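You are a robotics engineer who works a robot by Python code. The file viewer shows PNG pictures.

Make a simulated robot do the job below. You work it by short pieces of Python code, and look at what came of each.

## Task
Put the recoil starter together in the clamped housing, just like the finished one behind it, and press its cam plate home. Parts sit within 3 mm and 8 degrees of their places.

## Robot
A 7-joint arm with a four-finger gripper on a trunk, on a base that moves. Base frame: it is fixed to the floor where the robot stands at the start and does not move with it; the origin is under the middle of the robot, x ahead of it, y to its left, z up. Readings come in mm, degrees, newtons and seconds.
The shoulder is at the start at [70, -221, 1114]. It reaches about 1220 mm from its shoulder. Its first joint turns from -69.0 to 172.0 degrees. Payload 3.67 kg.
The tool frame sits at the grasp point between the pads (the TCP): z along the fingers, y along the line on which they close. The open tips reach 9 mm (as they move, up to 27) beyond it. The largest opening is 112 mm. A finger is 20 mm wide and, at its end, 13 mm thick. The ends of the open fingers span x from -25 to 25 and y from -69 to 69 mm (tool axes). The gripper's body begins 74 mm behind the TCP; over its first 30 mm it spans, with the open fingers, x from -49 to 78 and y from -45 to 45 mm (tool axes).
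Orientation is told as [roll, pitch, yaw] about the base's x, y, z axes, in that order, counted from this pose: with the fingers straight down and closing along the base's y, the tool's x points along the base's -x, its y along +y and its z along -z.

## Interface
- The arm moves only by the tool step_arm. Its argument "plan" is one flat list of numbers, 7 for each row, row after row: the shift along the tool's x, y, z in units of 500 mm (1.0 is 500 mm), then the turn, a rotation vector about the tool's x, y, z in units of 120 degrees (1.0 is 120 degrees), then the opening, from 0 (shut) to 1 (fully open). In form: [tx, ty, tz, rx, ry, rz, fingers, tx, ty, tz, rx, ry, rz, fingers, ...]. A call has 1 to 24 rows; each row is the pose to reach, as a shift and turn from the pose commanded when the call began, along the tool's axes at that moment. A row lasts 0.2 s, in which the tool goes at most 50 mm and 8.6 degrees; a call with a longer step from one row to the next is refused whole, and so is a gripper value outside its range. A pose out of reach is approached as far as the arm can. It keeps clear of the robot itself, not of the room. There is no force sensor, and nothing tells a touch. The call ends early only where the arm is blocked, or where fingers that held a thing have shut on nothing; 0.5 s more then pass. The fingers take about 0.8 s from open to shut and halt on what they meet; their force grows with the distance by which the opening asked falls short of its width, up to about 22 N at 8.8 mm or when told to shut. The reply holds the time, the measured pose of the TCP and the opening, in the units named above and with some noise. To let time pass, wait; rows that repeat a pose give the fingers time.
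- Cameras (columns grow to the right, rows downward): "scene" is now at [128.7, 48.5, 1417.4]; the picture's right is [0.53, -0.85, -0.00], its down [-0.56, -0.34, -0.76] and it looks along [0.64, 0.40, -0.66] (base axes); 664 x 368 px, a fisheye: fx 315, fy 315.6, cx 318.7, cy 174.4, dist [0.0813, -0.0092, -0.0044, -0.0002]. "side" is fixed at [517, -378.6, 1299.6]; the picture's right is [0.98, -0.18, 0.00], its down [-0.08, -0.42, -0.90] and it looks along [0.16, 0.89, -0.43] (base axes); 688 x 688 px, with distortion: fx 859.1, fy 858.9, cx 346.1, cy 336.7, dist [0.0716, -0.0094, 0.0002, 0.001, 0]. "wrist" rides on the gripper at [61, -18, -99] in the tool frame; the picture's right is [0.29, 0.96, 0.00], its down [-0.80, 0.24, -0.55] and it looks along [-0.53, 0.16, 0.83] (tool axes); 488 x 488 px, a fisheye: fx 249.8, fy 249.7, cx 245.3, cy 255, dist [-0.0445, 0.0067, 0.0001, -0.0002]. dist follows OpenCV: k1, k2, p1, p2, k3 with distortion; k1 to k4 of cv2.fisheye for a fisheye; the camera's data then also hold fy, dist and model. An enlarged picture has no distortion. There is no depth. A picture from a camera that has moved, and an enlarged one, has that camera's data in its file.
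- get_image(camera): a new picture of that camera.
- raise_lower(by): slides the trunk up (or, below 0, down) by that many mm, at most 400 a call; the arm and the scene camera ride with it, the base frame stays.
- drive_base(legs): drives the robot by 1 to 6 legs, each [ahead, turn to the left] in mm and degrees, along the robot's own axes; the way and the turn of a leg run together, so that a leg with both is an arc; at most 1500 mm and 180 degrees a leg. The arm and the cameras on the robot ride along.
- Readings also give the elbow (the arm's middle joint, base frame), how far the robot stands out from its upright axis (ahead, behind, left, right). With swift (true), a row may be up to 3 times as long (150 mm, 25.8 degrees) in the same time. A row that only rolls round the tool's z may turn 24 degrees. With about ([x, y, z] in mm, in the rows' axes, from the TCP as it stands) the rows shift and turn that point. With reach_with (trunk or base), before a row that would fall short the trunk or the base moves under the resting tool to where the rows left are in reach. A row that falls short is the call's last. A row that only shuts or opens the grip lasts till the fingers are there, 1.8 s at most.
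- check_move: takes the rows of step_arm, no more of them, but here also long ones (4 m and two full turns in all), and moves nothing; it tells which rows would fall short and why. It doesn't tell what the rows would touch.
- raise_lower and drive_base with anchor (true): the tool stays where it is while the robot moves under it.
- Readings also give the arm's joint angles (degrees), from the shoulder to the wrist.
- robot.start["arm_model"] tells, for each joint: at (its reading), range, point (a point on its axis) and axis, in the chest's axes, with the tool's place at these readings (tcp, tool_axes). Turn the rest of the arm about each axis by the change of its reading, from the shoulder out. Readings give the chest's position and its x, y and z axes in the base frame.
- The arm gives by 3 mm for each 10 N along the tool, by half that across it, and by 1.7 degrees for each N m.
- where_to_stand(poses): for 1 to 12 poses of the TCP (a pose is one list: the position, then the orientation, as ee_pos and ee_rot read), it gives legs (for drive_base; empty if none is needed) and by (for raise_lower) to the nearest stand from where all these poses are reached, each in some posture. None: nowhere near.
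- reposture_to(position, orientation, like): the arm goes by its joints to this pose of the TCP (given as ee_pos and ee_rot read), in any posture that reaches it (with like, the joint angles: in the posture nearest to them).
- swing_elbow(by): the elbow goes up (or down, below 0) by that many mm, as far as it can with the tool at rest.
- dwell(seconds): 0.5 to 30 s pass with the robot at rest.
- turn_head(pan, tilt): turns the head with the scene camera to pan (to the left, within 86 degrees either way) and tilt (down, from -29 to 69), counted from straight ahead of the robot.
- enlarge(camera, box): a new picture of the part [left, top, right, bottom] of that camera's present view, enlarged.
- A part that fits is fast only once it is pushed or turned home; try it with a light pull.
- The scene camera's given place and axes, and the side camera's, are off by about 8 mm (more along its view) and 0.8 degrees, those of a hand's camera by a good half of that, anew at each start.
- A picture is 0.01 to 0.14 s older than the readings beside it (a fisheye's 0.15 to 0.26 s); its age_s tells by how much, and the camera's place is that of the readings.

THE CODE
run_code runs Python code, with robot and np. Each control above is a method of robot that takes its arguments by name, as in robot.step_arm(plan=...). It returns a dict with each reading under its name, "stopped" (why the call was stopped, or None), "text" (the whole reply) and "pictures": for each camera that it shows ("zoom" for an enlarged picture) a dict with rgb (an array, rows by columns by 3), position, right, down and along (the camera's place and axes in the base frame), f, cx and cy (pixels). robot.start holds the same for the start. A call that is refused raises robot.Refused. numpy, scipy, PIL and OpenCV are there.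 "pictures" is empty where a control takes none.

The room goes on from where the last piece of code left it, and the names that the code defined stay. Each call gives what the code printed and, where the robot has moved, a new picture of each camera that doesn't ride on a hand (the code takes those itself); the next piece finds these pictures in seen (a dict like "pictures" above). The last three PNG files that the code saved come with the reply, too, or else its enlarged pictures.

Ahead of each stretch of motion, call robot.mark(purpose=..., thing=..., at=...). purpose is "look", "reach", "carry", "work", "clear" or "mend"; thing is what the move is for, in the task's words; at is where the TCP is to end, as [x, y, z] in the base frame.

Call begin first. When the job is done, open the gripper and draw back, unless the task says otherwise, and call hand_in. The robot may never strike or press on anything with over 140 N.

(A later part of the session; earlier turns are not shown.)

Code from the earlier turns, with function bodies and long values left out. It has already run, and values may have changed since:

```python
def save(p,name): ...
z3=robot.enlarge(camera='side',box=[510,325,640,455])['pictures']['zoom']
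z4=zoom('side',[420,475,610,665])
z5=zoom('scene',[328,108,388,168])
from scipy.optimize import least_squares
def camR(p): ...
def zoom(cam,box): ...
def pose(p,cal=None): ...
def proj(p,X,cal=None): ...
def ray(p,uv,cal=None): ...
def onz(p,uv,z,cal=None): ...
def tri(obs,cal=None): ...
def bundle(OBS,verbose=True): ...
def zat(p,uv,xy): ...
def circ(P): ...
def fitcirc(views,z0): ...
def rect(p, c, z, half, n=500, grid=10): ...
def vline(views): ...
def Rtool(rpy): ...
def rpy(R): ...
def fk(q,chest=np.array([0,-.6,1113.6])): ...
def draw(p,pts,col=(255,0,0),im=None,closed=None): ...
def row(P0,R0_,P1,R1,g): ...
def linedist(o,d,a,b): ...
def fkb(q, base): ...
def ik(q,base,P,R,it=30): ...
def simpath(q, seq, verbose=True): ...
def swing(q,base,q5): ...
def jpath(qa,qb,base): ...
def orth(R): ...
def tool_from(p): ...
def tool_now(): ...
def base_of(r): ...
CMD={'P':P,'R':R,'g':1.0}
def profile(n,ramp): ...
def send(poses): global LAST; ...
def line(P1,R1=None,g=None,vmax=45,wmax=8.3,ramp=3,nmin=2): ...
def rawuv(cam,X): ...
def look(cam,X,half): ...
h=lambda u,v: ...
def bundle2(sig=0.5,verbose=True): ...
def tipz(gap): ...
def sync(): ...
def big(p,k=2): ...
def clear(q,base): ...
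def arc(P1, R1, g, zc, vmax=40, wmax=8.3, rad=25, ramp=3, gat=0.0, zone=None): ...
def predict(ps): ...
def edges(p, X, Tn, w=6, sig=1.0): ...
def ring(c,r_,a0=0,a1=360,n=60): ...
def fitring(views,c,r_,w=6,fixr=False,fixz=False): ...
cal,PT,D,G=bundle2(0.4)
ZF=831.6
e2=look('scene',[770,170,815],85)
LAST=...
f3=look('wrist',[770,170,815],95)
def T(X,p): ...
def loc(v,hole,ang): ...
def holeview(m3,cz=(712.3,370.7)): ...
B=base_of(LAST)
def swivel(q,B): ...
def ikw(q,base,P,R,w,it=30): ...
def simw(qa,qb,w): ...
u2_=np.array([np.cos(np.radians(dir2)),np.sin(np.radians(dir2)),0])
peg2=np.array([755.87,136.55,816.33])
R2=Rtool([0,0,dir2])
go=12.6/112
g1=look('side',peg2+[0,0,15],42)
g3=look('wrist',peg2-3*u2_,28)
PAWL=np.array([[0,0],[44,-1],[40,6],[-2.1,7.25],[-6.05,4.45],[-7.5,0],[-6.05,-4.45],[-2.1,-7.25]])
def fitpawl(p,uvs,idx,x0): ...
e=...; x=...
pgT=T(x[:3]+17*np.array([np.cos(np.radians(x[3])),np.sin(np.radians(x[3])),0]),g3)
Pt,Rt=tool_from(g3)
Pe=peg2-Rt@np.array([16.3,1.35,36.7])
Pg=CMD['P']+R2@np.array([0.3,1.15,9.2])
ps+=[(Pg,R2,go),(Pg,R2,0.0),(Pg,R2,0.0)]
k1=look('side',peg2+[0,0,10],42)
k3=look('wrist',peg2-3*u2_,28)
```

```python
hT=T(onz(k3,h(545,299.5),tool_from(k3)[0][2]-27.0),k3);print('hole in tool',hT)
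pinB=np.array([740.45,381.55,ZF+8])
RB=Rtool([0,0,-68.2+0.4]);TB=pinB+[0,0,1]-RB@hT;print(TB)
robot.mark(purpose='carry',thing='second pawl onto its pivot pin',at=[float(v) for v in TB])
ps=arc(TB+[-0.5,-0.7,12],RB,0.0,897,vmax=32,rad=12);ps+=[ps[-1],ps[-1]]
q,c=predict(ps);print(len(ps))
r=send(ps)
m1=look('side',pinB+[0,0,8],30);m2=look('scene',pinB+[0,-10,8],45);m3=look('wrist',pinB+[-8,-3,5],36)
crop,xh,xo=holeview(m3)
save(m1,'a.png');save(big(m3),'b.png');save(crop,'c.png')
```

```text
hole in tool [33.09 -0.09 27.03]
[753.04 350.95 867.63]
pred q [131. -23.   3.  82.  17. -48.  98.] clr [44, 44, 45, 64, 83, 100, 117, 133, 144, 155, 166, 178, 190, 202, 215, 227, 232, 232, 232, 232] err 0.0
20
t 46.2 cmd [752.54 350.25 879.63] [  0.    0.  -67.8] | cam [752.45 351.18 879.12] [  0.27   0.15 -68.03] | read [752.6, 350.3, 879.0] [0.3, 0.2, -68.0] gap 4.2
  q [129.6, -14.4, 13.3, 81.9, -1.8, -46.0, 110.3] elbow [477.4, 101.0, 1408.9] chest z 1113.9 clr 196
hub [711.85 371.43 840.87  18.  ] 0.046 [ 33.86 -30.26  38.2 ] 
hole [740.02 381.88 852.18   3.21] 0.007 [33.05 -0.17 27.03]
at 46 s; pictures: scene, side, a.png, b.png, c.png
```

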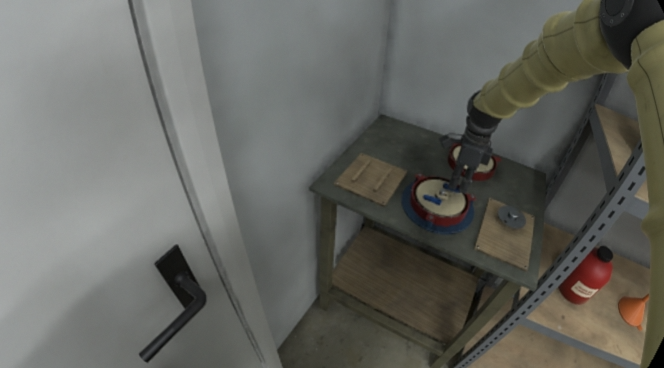

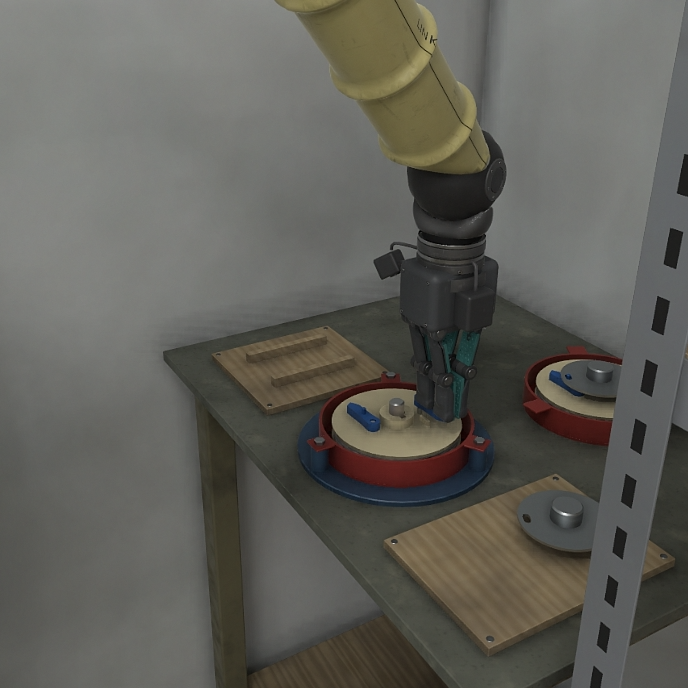

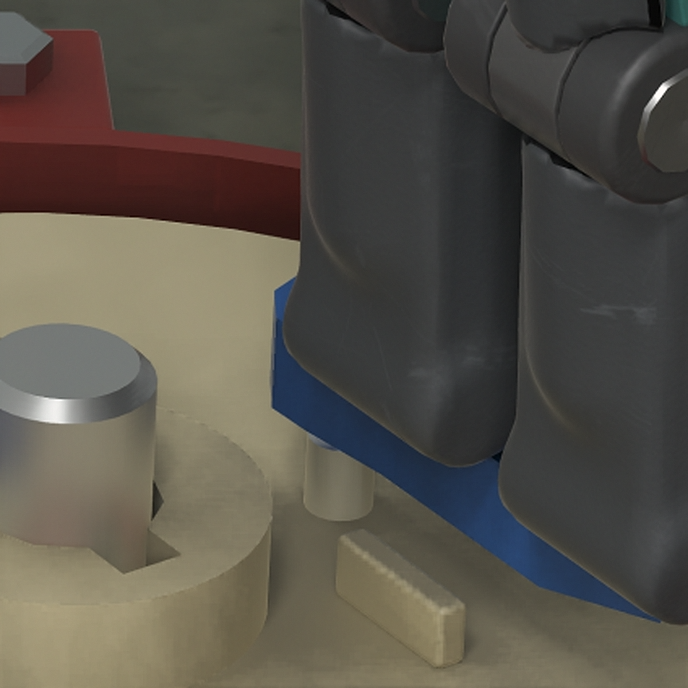

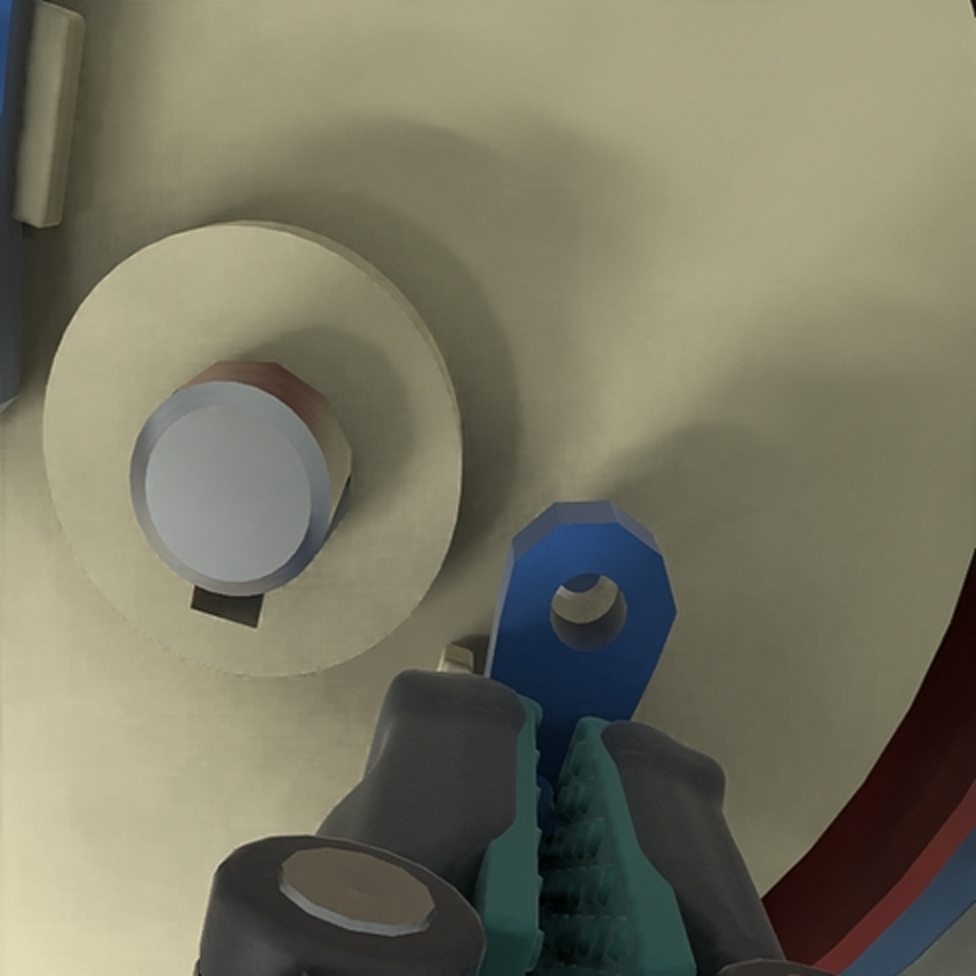

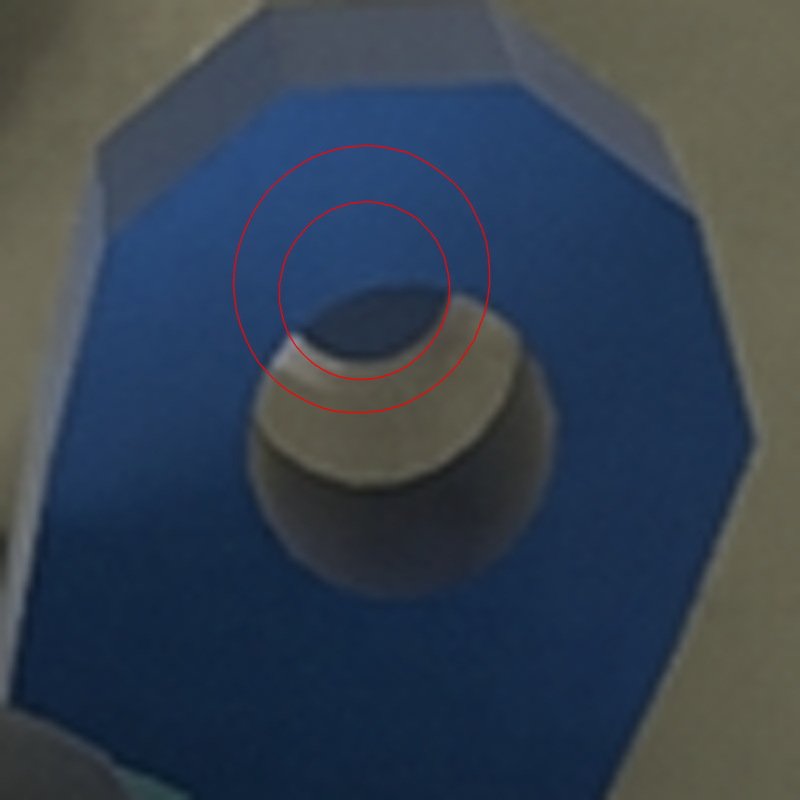

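```python
Pn=CMD['P']+RB@np.array([0.55,-0.1,0])
ps=[(Pn-[0,0,dz],RB,0.0) for dz in (0.7,2,3.7,5.7,8,10.2,11.5,11.9,11.9)]
r=send(ps)
m1=look('side',pinB+[0,0,8],30);m2=look('scene',pinB+[0,-10,8],45);m3=look('wrist',pinB+[-8,-3,5],36)
crop,xh,xo=holeview(m3)
save(m1,'a.png');save(big(m3),'b.png')
```

```text
t 48.1 cmd [752.24 350.72 867.73] [  0.    0.  -67.8] | cam [752.56 350.8  868.23] [  0.21   0.22 -67.96] | read [752.9, 350.3, 868.0] [0.2, 0.3, -67.8] gap 4.2
  q [128.8, -14.6, 13.1, 81.8, -1.7, -45.3, 110.2] elbow [482.3, 99.4, 1399.1] chest z 1113.9 clr 196
hub [712.   370.56 841.29  18.  ] 0.049 [ 33.43 -30.28  26.96] 
hole [740.35 381.32 841.33   2.85] 0.098 [32.77  0.03 27.03]
at 48 s; pictures: scene, side, a.png, b.png
```

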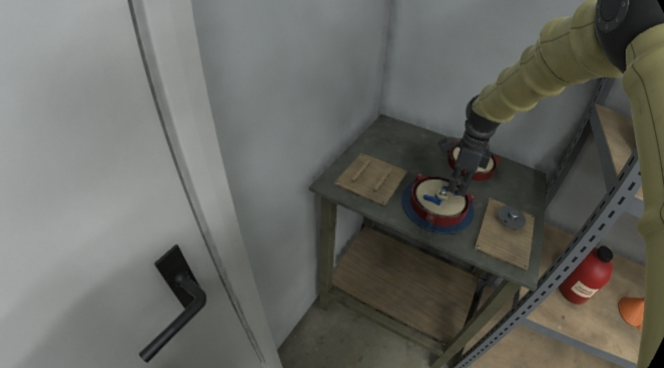

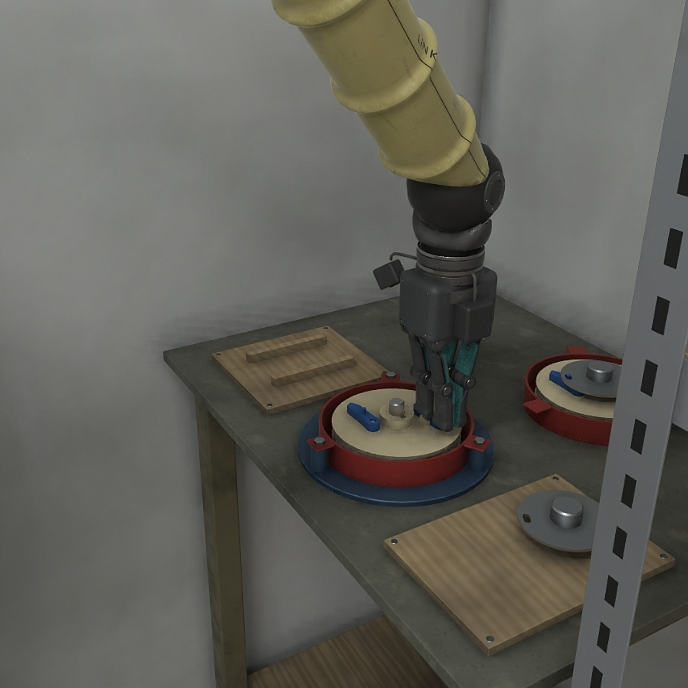

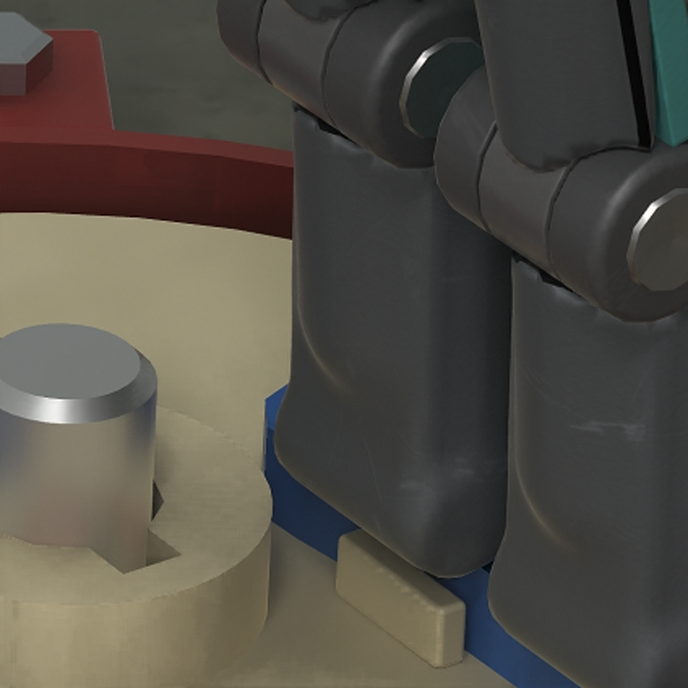

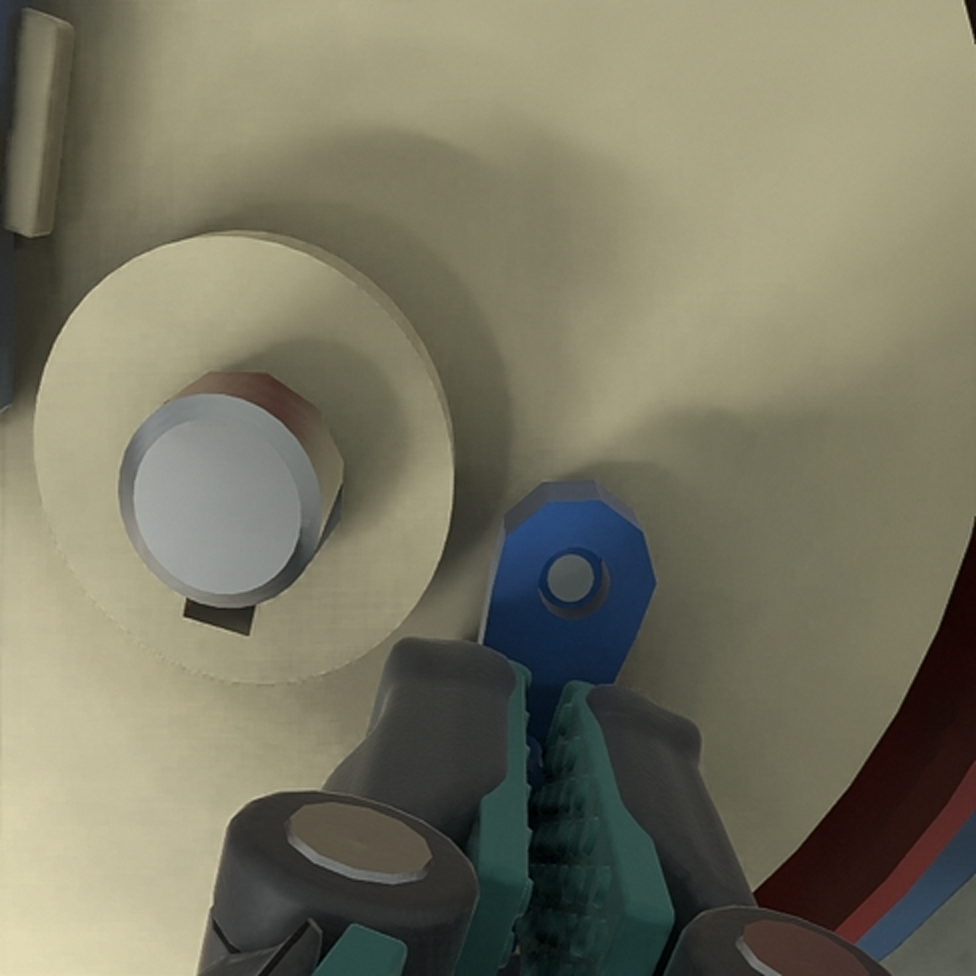

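```python
xp,e=fitring([(f3,0,360)],[826,196,823.9],42,w=5,fixr=True);print('plate wrist',xp,e)
sA=onz(f3,h(204,520),xp[2]);sB=onz(f3,h(329,313),xp[2]);d=sB-sA;print('slots',sA,sB,np.degrees(np.arctan2(d[1],d[0])),np.linalg.norm(d))
sA=onz(e2,(253,202),823.9);sB=onz(e2,(396,126),823.9);d=sB-sA;print('slots',sA,sB,np.degrees(np.arctan2(d[1],d[0])),np.linalg.norm(d))
print('model plate',fitring([(z3,70,160),(z5,20,100),(z5,-100,-50)],[956.8,413.1,838.5],42,w=5,fixr=True))
print('model knob',fitring([(z3,200,300),(z5,150,260)],[956.8,413.1,852.3],12.5,w=4),PT['mknob'],PT['mg1'])
print('knob',fitring([(z4,170,330),(e2,110,290)],[824.6,195.7,838],12.5,w=4))
TC=np.array([824.6,195.7,823.9+1.5+26.9]);RC=Rtool([0,0,-9.5])
robot.mark(purpose='clear',thing='second pawl',at=[float(CMD['P'][0]),float(CMD['P'][1]),897.])
r=send([(CMD['P'].copy(),RB,go)])
robot.mark(purpose='reach',thing='cam plate, by its knob',at=[float(v) for v in TC])
ps=arc(TC+[0,0,17],RC,38/112,897,vmax=32,rad=14,ramp=2.5,gat=0.15);ps+=[ps[-1],ps[-1]]
q,c=predict(ps)
if c>40:
    r=send(ps)
    o1=look('side',[824.6,195.7,835],55);o3=look('wrist',[824.6,195.7,824],52);n1=look('side',[712,371,840],65);n2=look('scene',[712,371,840],70)
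    save(n1,'a.png');save(n2,'b.png');save(big(o3),'c.png')
```

```text
plate wrist [825.31 195.91 823.04  42.  ] 0.009
slots [791.06 201.56 823.04] [859.59 190.09 823.04] -9.500141296331147 69.47493895005547
slots [790.58 201.1  823.9 ] [858.4  189.75 823.9 ] -9.500276999721397 68.75802473136416
model plate (array([956.8 , 413.01, 838.33,  42.  ]), 0.057)
model knob (array([952.67, 411.31, 856.07,  16.32]), 0.448) [956.92 413.73 852.3 ] [922.48 418.23 841.55]
knob (array([824.54, 195.59, 838.55,  12.55]), 0.016)
t 48.7 cmd [752.24 350.72 867.73] [  0.    0.  -67.8] | cam [754.19 352.97 868.14] [ -0.07   0.04 -67.9 ] | read [753.7, 351.4, 869.1] [0.0, 0.1, -67.8] gap 12.8
  q [128.5, -14.6, 13.0, 81.4, -1.7, -45.8, 110.1] elbow [477.5, 101.2, 1401.1] chest z 1113.9 clr 194
pred q [128.   6.  18.  87. -26. -46.  57.] clr [197, 196, 174, 149, 124, 100, 76, 52, 29, 25, 24, 24, 24] err 0.0
at 49 s; pictures: scene, side
```

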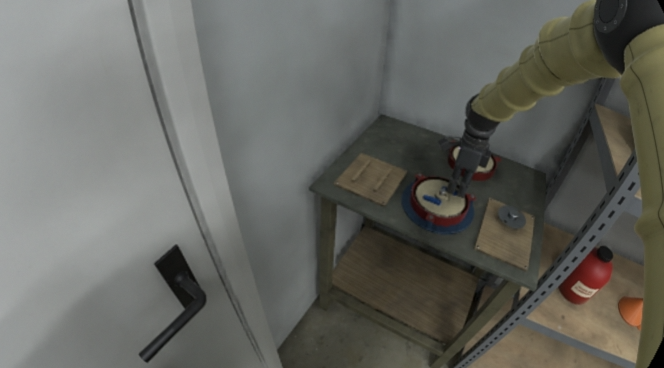

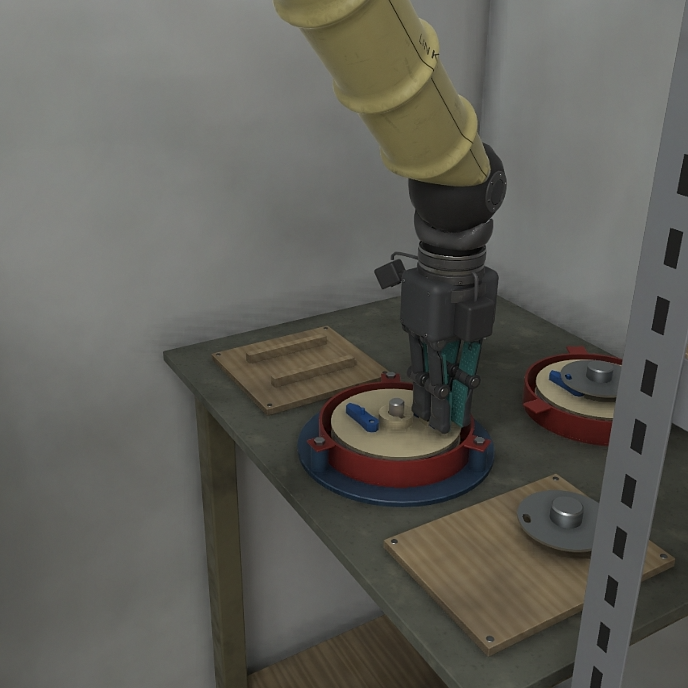

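```python
m1=look('side',pinB+[0,0,8],30);n1b=look('side',[712,371,840],65);m3=look('wrist',pinB+[-8,-3,5],36)
save(m1,'a.png');save(big(m3),'b.png');save(n1b,'c.png')
print(swivel(LAST['joint angles'],B))
for y in (-9.5,-30,-45,-68,-99.5):
    ps=arc(TC+[0,0,17],Rtool([0,0,y]),38/112,897,vmax=32,rad=14,ramp=2.5,gat=0.15);print(y);predict(ps)
```

```text
1.315347457037267
-9.5
pred q [128.   6.  18.  87. -26. -46.  57.] clr [197, 196, 174, 149, 124, 100, 76, 52, 29, 25, 24] err 0.0
-30
pred q [129.   3.  15.  87. -19. -44.  73.] clr [197, 197, 175, 148, 121, 94, 67, 42, 39, 39] err 0.0
-45
pred q [129.   1.  12.  87. -14. -44.  84.] clr [197, 197, 178, 153, 127, 102, 77, 52, 50, 50] err 0.0
-68
pred q [130.  -3.   8.  87.  -6. -43. 101.] clr [197, 198, 181, 159, 137, 114, 91, 69, 67, 67] err 0.0
-99.5
pred q [130.  -8.   2.  87.   5. -43. 125.] clr [197, 198, 185, 168, 149, 127, 103, 81, 79, 79] err 0.0
at 49 s; pictures: a.png, b.png, c.png
```

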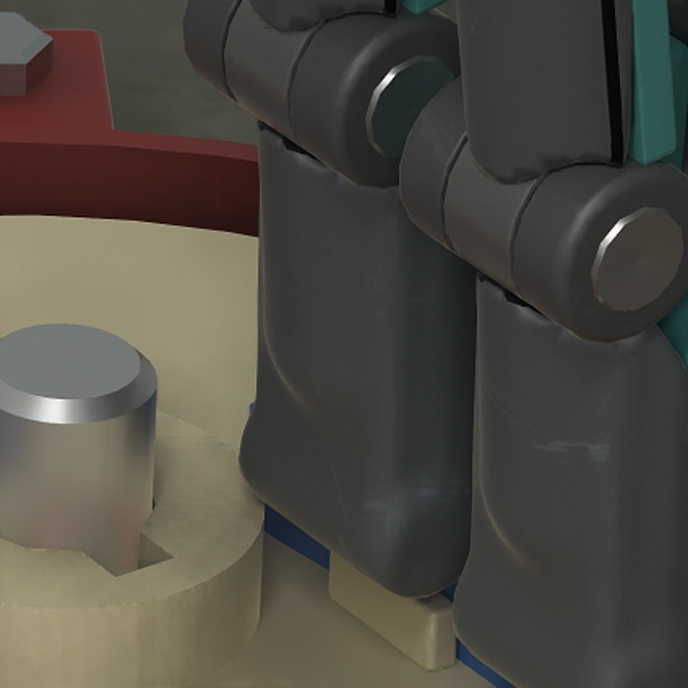

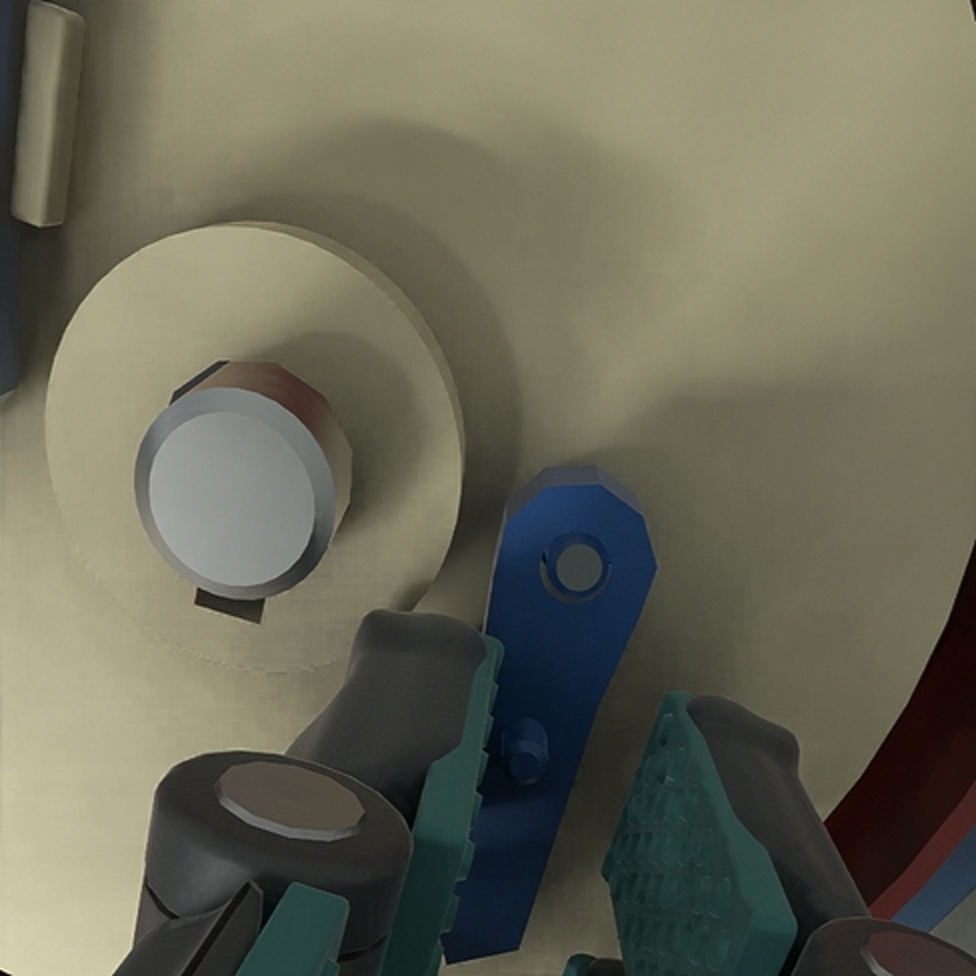

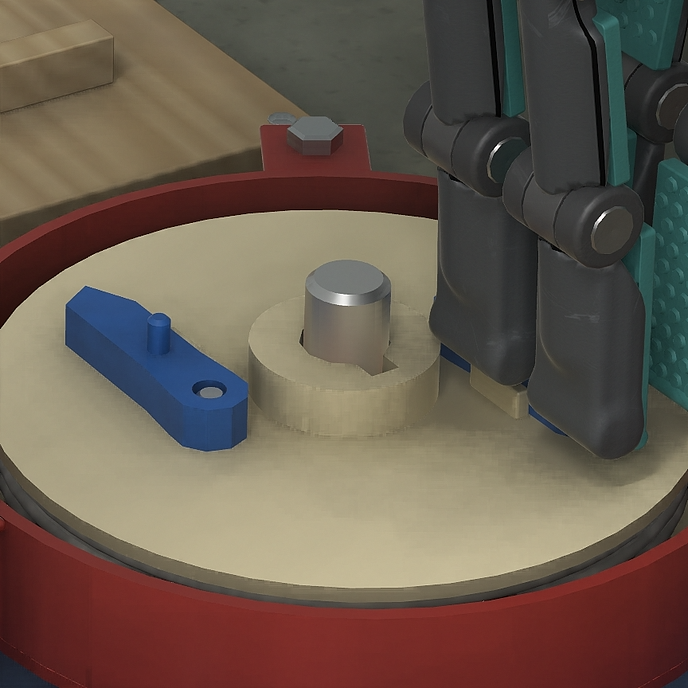

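```python
RC=Rtool([0,0,-29])
ps=arc(TC+[0,0,17],RC,38/112,897,vmax=28,rad=14,ramp=3,gat=0.15);ps+=[ps[-1],ps[-1]]
q,c=predict(ps)
r=send(ps)
o1=look('side',[824.6,195.7,835],55);o3=look('wrist',[824.6,195.7,824],52);n1=look('side',[712,371,840],65);n2=look('scene',[712,371,840],70)
save(n1,'a.png');save(n2,'b.png');save(big(o3),'c.png')
```

```text
pred q [129.   3.  15.  87. -19. -44.  72.] clr [197, 198, 185, 160, 134, 108, 82, 56, 39, 38, 38, 38, 38] err 0.0
t 51.5 cmd [824.6 195.7 869.3] [  0.   0. -29.] | cam [824.97 195.8  868.04] [  0.03   0.06 -29.15] | read [823.5, 195.5, 868.2] [0.0, 0.2, -29.0] gap 37.8
  q [128.5, 3.2, 14.7, 87.2, -19.3, -44.3, 71.7] elbow [552.2, -39.3, 1410.9] chest z 1113.8 clr 37
at 51 s; pictures: scene, side, a.png, b.png, c.png
```

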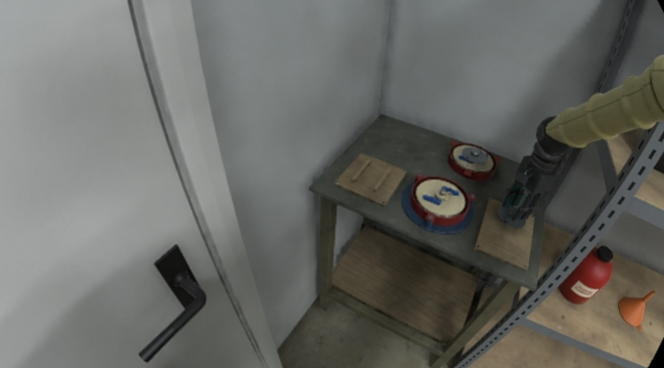

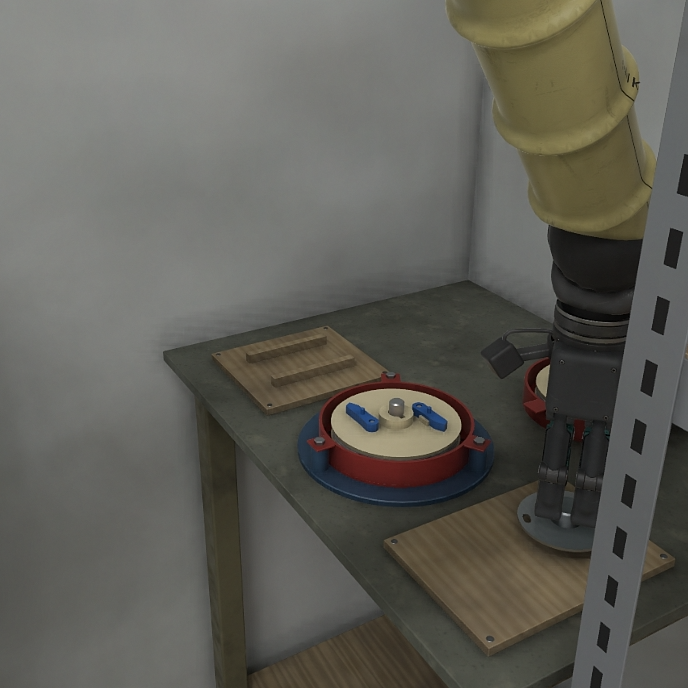

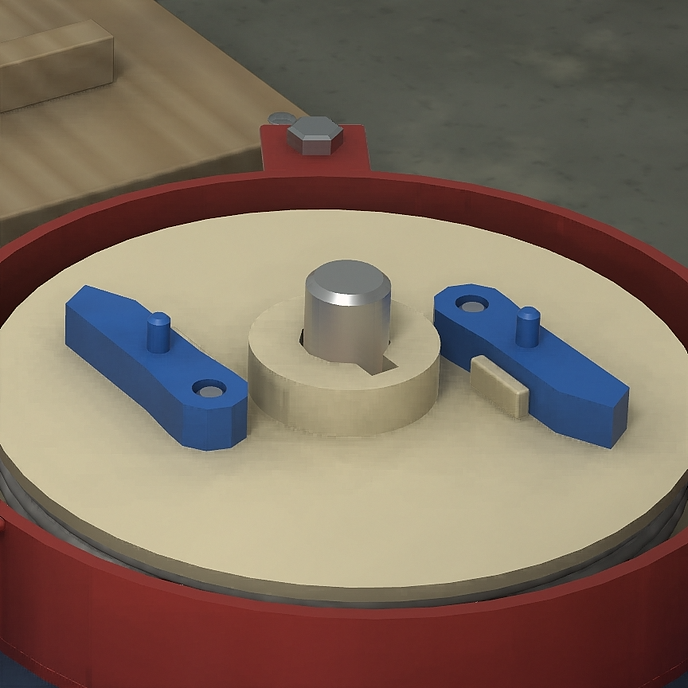

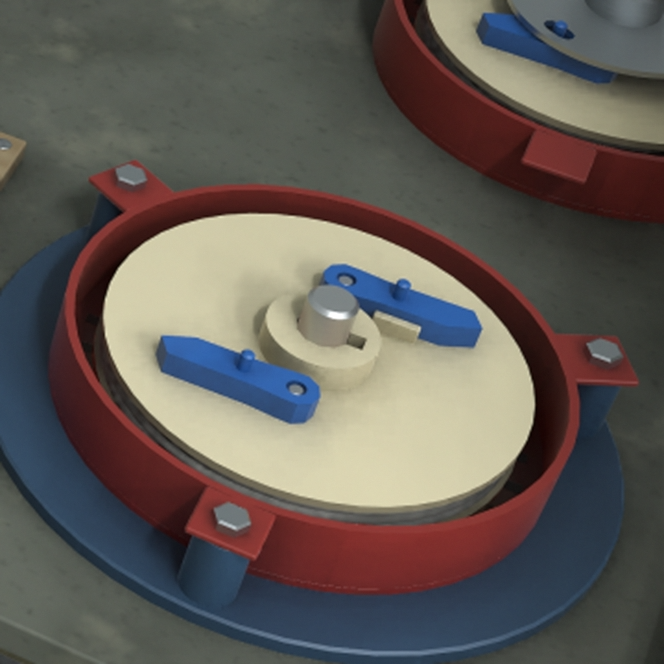

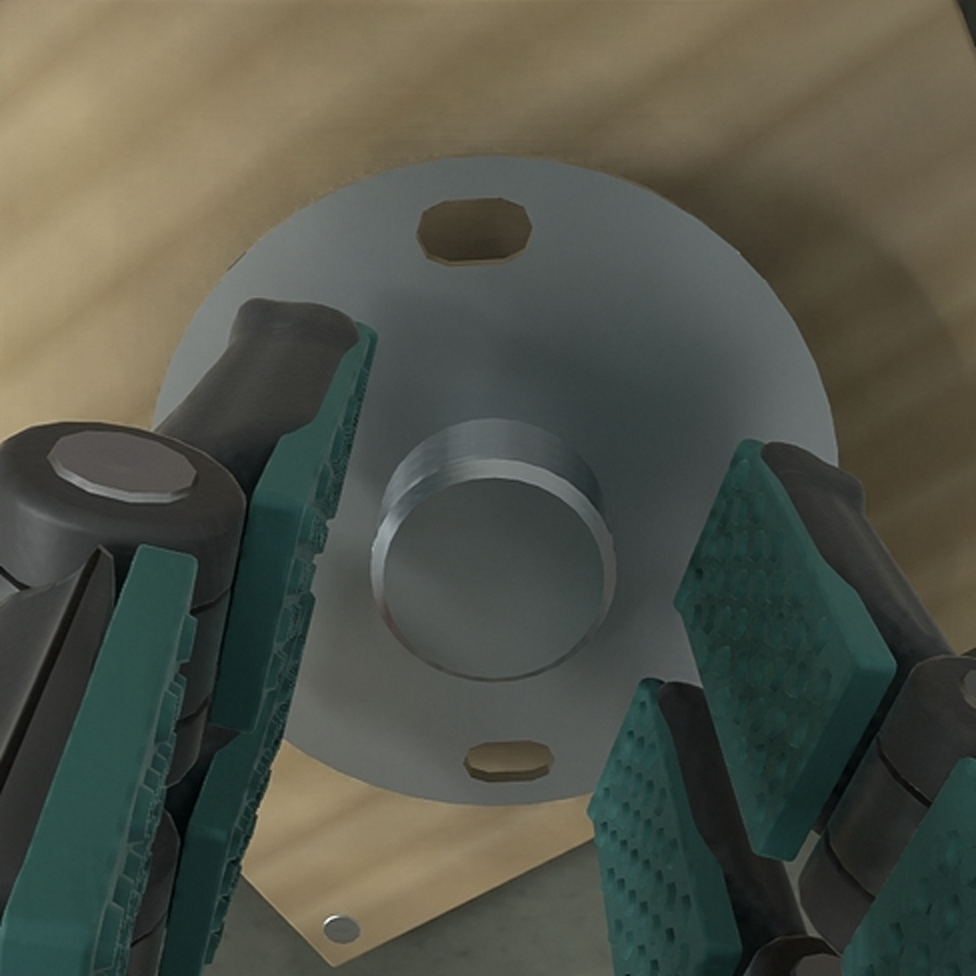

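```python
Pt,Rt=tool_from(o3)
xp,e=fitring([(o3,100,235),(o3,-50,10)],[825,195.8,823.3],42,w=7,fixr=True);print('plate',xp,e,T(xp[:3],o3))
xk,e=fitring([(o3,0,360)],xp[:3]+[0,0,14.5],12.5,w=3,fixr=True);print('knob',xk,e,T(xk[:3],o3))
sl=np.array([onz(o3,h(*uv),xp[2]) for uv in [(417,236),(424,210),(445,200),(501,197),(524,205),(532,230),(525,254),(503,264),(447,267),(425,259)]])
sA=sl.mean(0);sB=onz(o3,h(509,761),xp[2]);d=sB-sA;sa=np.degrees(np.arctan2(d[1],d[0]));print('slots',sa,np.linalg.norm(d));print(loc(sl,xp[:3],sa+180))
gA=tri([(n1,(159,317)),(n2,(247,354))]);gB=tri([(n1,(528,311)),(n2,(404,283))]);po=tri([(n1,(348,278)),(n2,(332,301))]);print(gA,gB,po)
for g_ in (gA,gB):
    d=g_[0]-po[0];print(np.linalg.norm(d[:2]),np.degrees(np.arctan2(d[1],d[0])))
ps_=onz(n1,(348,278),854.5)
for uv in ((159,317),(528,311)):
    d=onz(n1,uv,847.5)-ps_;print('side only',np.linalg.norm(d[:2]),np.degrees(np.arctan2(d[1],d[0])))
print(fitpawl(n1,[(209,388),(85,285),(66,305)],[0,1,2],[684,359,840.6,112]),fitpawl(n1,[(471,303),(614,408),(630,388)],[0,1,2],[740,381,840.6,-68]))
```

```text
plate [824.63 195.82 822.74  42.  ] 0.045 [ 0.25 -0.16 45.3 ]
knob [823.78 195.87 839.72  12.5 ] 0.115 [ 1.04 -0.53 28.32]
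slots -9.399776617092616 68.91197719401171
[[34.45  6.16]
 [37.02  5.17]
 [37.89  2.86]
 [37.85 -3.09]
 [36.93 -5.49]
 [34.37 -6.23]
 [31.96 -5.36]
 [31.05 -2.92]
 [31.08  3.2 ]
 [32.04  5.52]]
(array([677.04, 375.75, 846.48]), [0.26, 0.26]) (array([745.68, 365.54, 846.87]), [0.19, 0.19]) (array([711.98, 371.27, 853.81]), [0.45, 0.45])
35.22794387783289 172.69265251085335
34.18007369168145 -9.640215681944163
side only 35.37313960263869 174.11267812573368
side only 33.99826963773863 -10.18386247204165
(array([684.4 , 363.84, 837.62, 112.25]), np.float64(0.6758459386601885)) (array([736.57, 372.27, 845.82, -67.48]), np.float64(0.27190914472566874))
at 51 s; pictures: none, as the robot has not moved
```

```python
Pg=CMD['P']+RC@np.array([0.3,-0.2,16.6]);gc=12.5/112
ps=line(Pg,vmax=7,ramp=1.5);ps+=[(Pg,RC,38/112),(Pg,RC,gc),(Pg,RC,gc)]
r=send(ps)
o1=look('side',[824.6,195.7,830],55);o3=look('wrist',[824.6,195.7,824],52)
Pt,Rt=tool_from(o3)
xp,e=fitring([(o3,135,235),(o3,-35,5)],Pt+Rt@np.array([0,0,28.7]),42,w=7,fixr=True);print('plate',xp,e,T(xp[:3],o3))
save(o1,'a.png');save(big(draw(o3,ring(xp[:3],42)[0],closed=True)),'c.png')
```

```text
t 53.1 cmd [824.24 195.67 852.7 ] [  0.   0. -29.] | cam [825.81 196.02 851.84] [  0.16   0.11 -29.16] | read [826.0, 195.3, 852.4] [0.1, 0.3, -29.0] gap 26.2
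  q [127.3, 3.0, 14.4, 87.0, -19.3, -43.2, 71.6] elbow [558.4, -36.8, 1403.4] chest z 1113.8 clr 36
plate [825.13 196.55 822.16  42.  ] 0.045 [ 0.8   0.04 29.67]
at 53 s; pictures: scene, side, a.png, c.png
```

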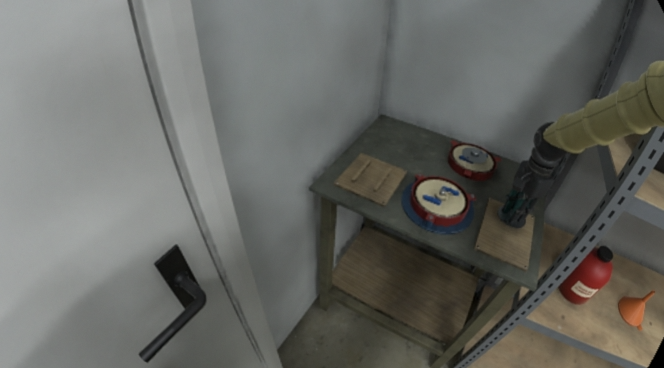

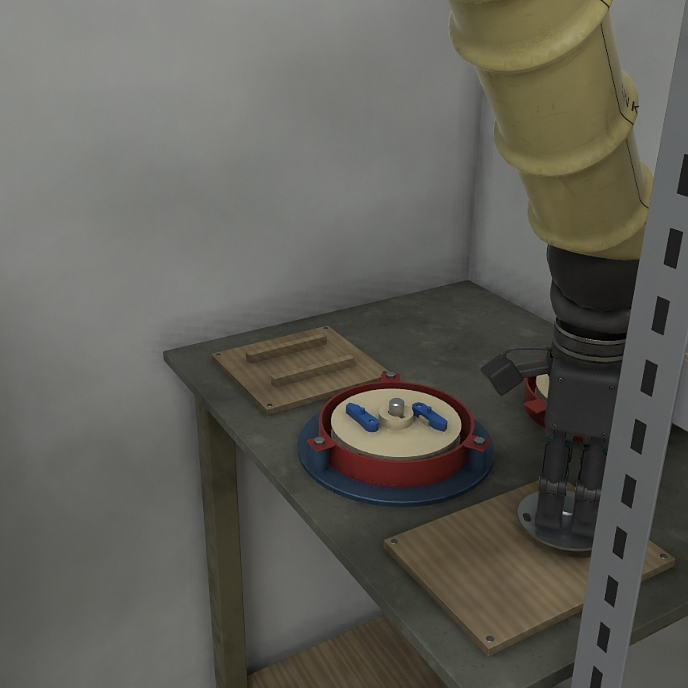

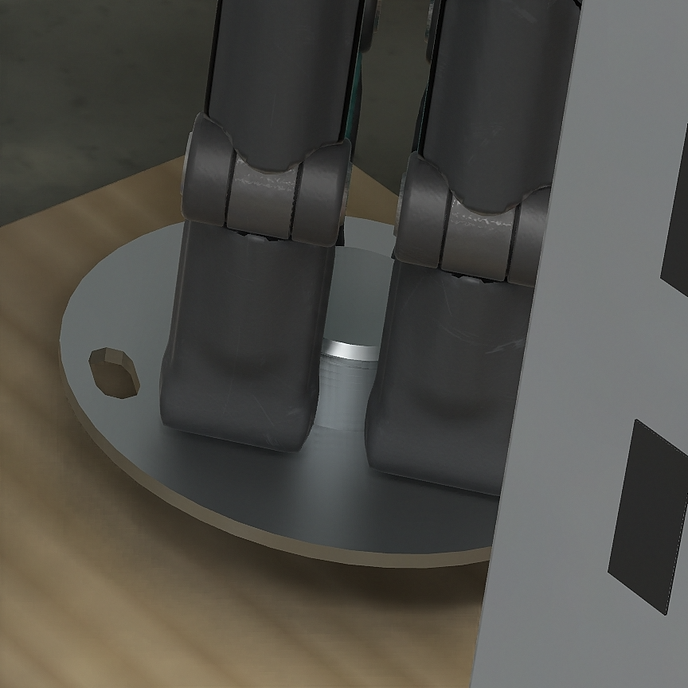

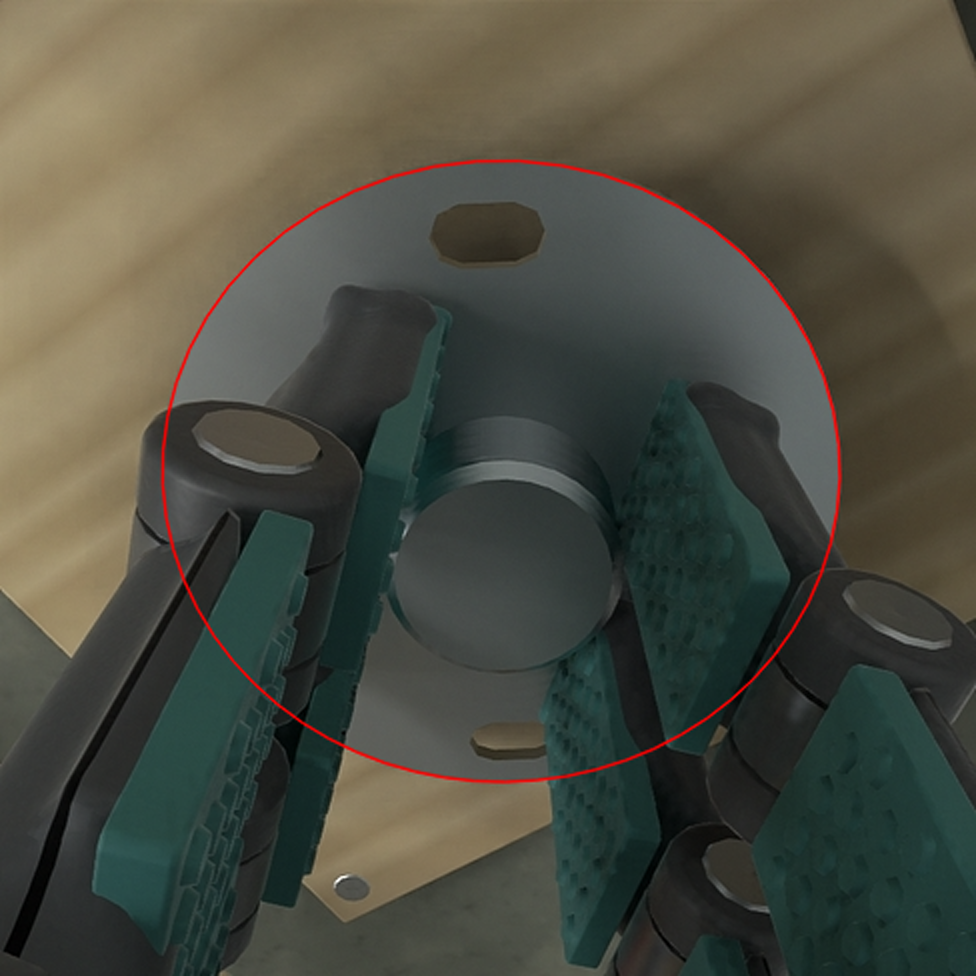

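```python
RD=Rtool([0,0,-29+1.1])
robot.mark(purpose='carry',thing='cam plate onto the post, slots over the pawl pegs',at=[712.1,370.9,873.])
ps=arc([712.0,370.4,890],RD,gc,905,vmax=30,rad=12);ps+=[ps[-1],ps[-1]]
q,c=predict(ps)
r=send(ps)
X=[712,371,853]
p1=look('side',X,58);p2=look('scene',X,62);p3=look('wrist',[712,371,860],54)
Pt,Rt=tool_from(p3)
xp,e=fitring([(p3,135,235),(p3,-35,5)],Pt+Rt@np.array([0.5,0,29]),42,w=7,fixr=True);print('plate',xp,e,T(xp[:3],p3))
save(p1,'a.png');save(p2,'b.png');save(big(p3),'c.png')
```

```text
pred q [130. -11.  22.  85. -14. -46.  82.] clr [38, 39, 40, 61, 84, 106, 128, 148, 165, 180, 185, 184, 184, 184] err 0.0
t 56.0 cmd [712.  370.4 890. ] [  0.    0.  -27.9] | cam [711.7  370.39 889.4 ] [  0.35  -0.08 -28.12] | read [711.1, 369.7, 889.5] [0.3, -0.2, -28.0] gap 26.2
  q [130.5, -10.9, 22.0, 85.1, -13.8, -45.8, 81.9] elbow [485.6, 77.2, 1418.2] chest z 1113.8 clr 185
plate [710.57 371.53 863.48  42.  ] 0.135 [ 1.56  0.32 25.93]
at 56 s; pictures: scene, side, a.png, b.png, c.png
```

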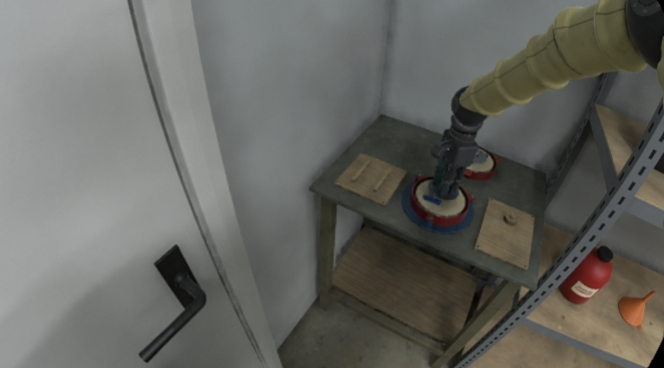

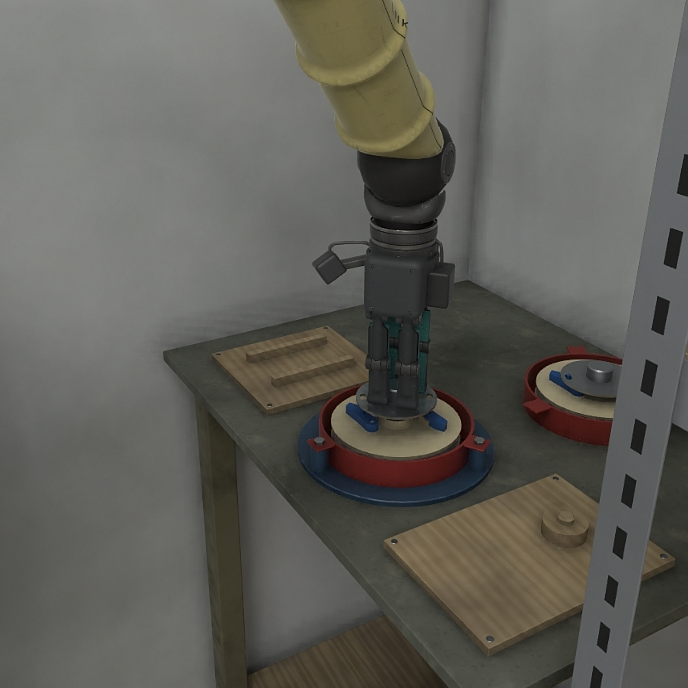

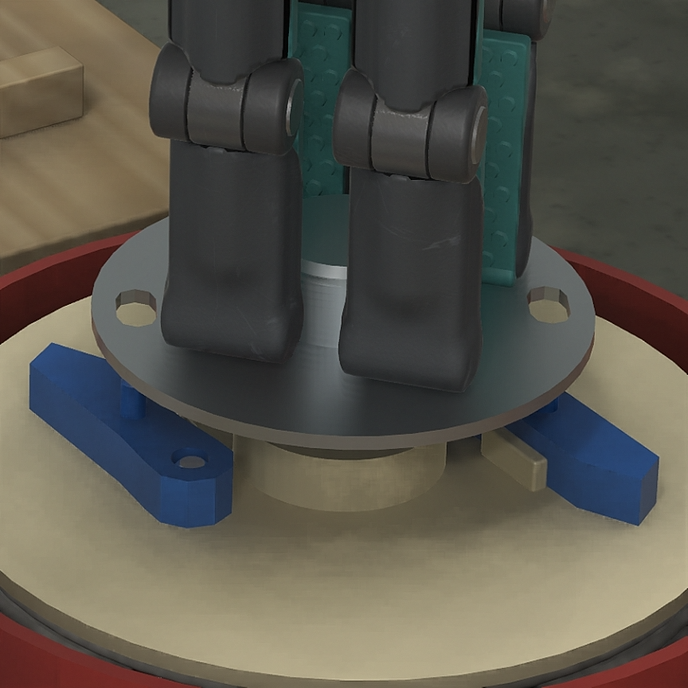

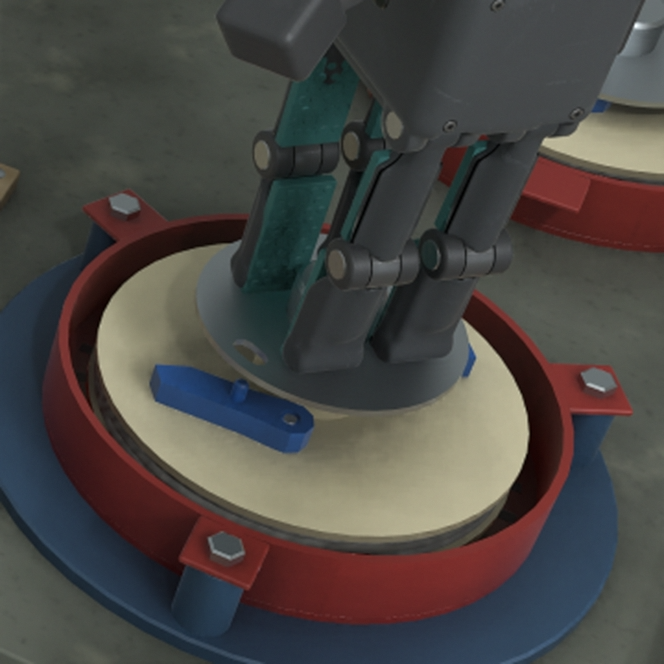

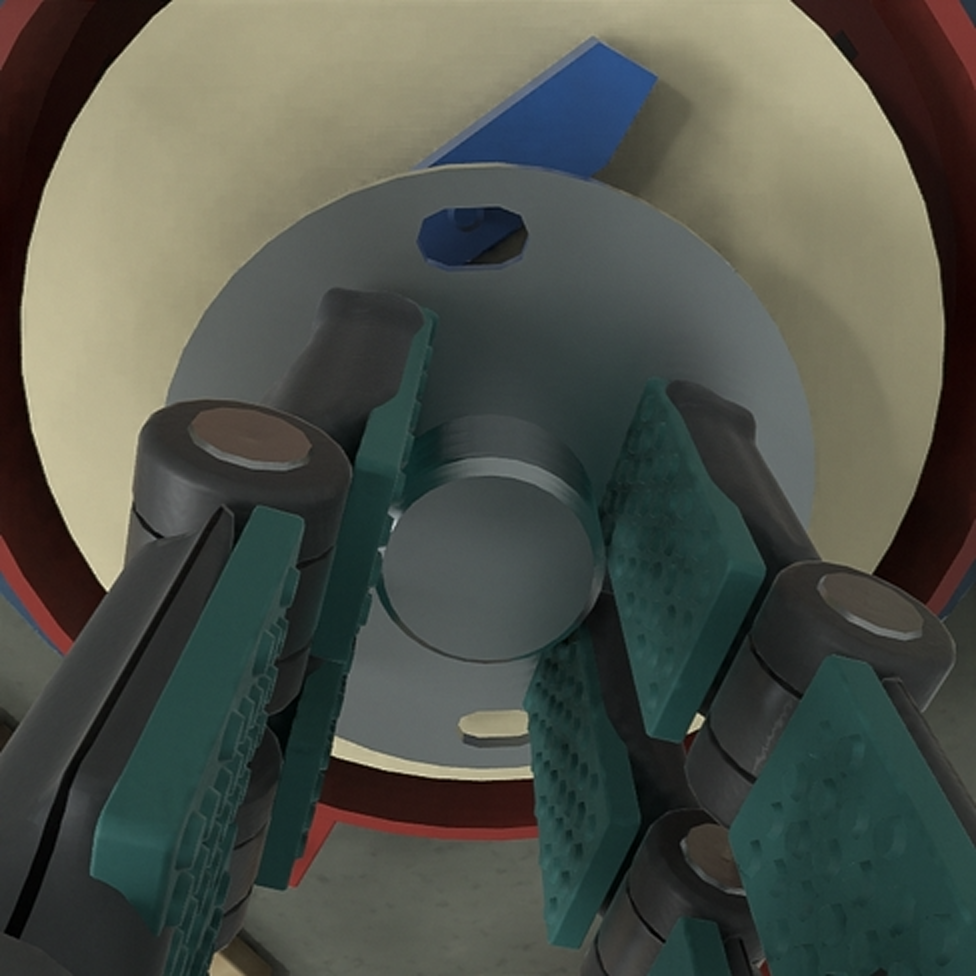

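```python
Pt,Rt=tool_from(p3)
xp,e=fitring([(p3,105,225),(p3,-35,-8)],Pt+Rt@np.array([0.6,0,29.3]),42,w=3,fixr=True);print('plate w',xp,e,T(xp[:3],p3))
xw,e=fitring([(p3,90,140),(p3,205,250),(p3,-25,-10)],[711.7,370.4,831.3],68,w=8,fixr=True);print('pulley w',xw,e)
xe,e=fitring([(p1,110,165),(p1,-5,35),(p2,95,150),(p2,-75,-50)],[711.5,370.6,860.6],42,w=5,fixr=True);print('plate ext',xe,e)
xs,e=fitring([(p1,120,395)],xe[:3],42,w=4,fixz=True);print('plate side',xs,e)
xu,e=fitring([(n1,20,160),(n2,-75,130),(p2,90,160),(p2,-100,-40)],[711.7,370.4,831.6],68,w=4,fixr=True);print('pulley ext',xu,e)
xu2,e=fitring([(p1,120,135),(p1,15,35),(p2,90,160),(p2,-100,-40)],[711.7,370.4,831.6],68,w=4,fixr=True);print('pulley ext now',xu2,e)
xo_,e=fitring([(n1,0,360),(n2,0,360)],[712.1,370.9,854.4],6.55,w=3);print('post ext',xo_,e)
sA=tri([(p1,(136,307)),(p2,(250,351))]);print('slotA',sA,'slots side',onz(p1,(136,307),xe[2]),onz(p1,(549,304.5),xe[2]))
print('wrist slotA',onz(p3,h(472,238),xp[2]),'pegA',onz(p3,h(467,218),xw[2]+16))
save(draw(p1,ring(xe[:3],42)[0],closed=True),'a.png');save(draw(p2,ring(xe[:3],42)[0],closed=True),'b.png')
save(big(draw(p3,ring(xw[:3],68)[0],im=draw(p3,ring(xp[:3],42)[0],closed=True),closed=True)),'c.png')
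```

```text
plate w [711.   371.09 860.07  42.  ] 0.053 [ 0.99  0.11 29.33]
pulley w [711.37 370.69 831.48  68.  ] 0.004
plate ext [711.37 370.89 860.05  42.  ] 0.067
plate side [711.49 371.15 860.05  41.93] 0.053
pulley ext [711.4  370.44 831.45  68.  ] 0.084
pulley ext now [711.47 370.45 831.42  68.  ] 0.069
post ext [712.12 370.97 854.72   6.51] 0.056
slotA (array([677.37, 376.46, 859.98]), [0.11, 0.11]) slots side [677.43 376.52 860.05] [745.59 365.6  860.05]
wrist slotA [676.86 376.37 860.07] pegA [677.23 375.58 847.48]
at 56 s; pictures: a.png, b.png, c.png
```

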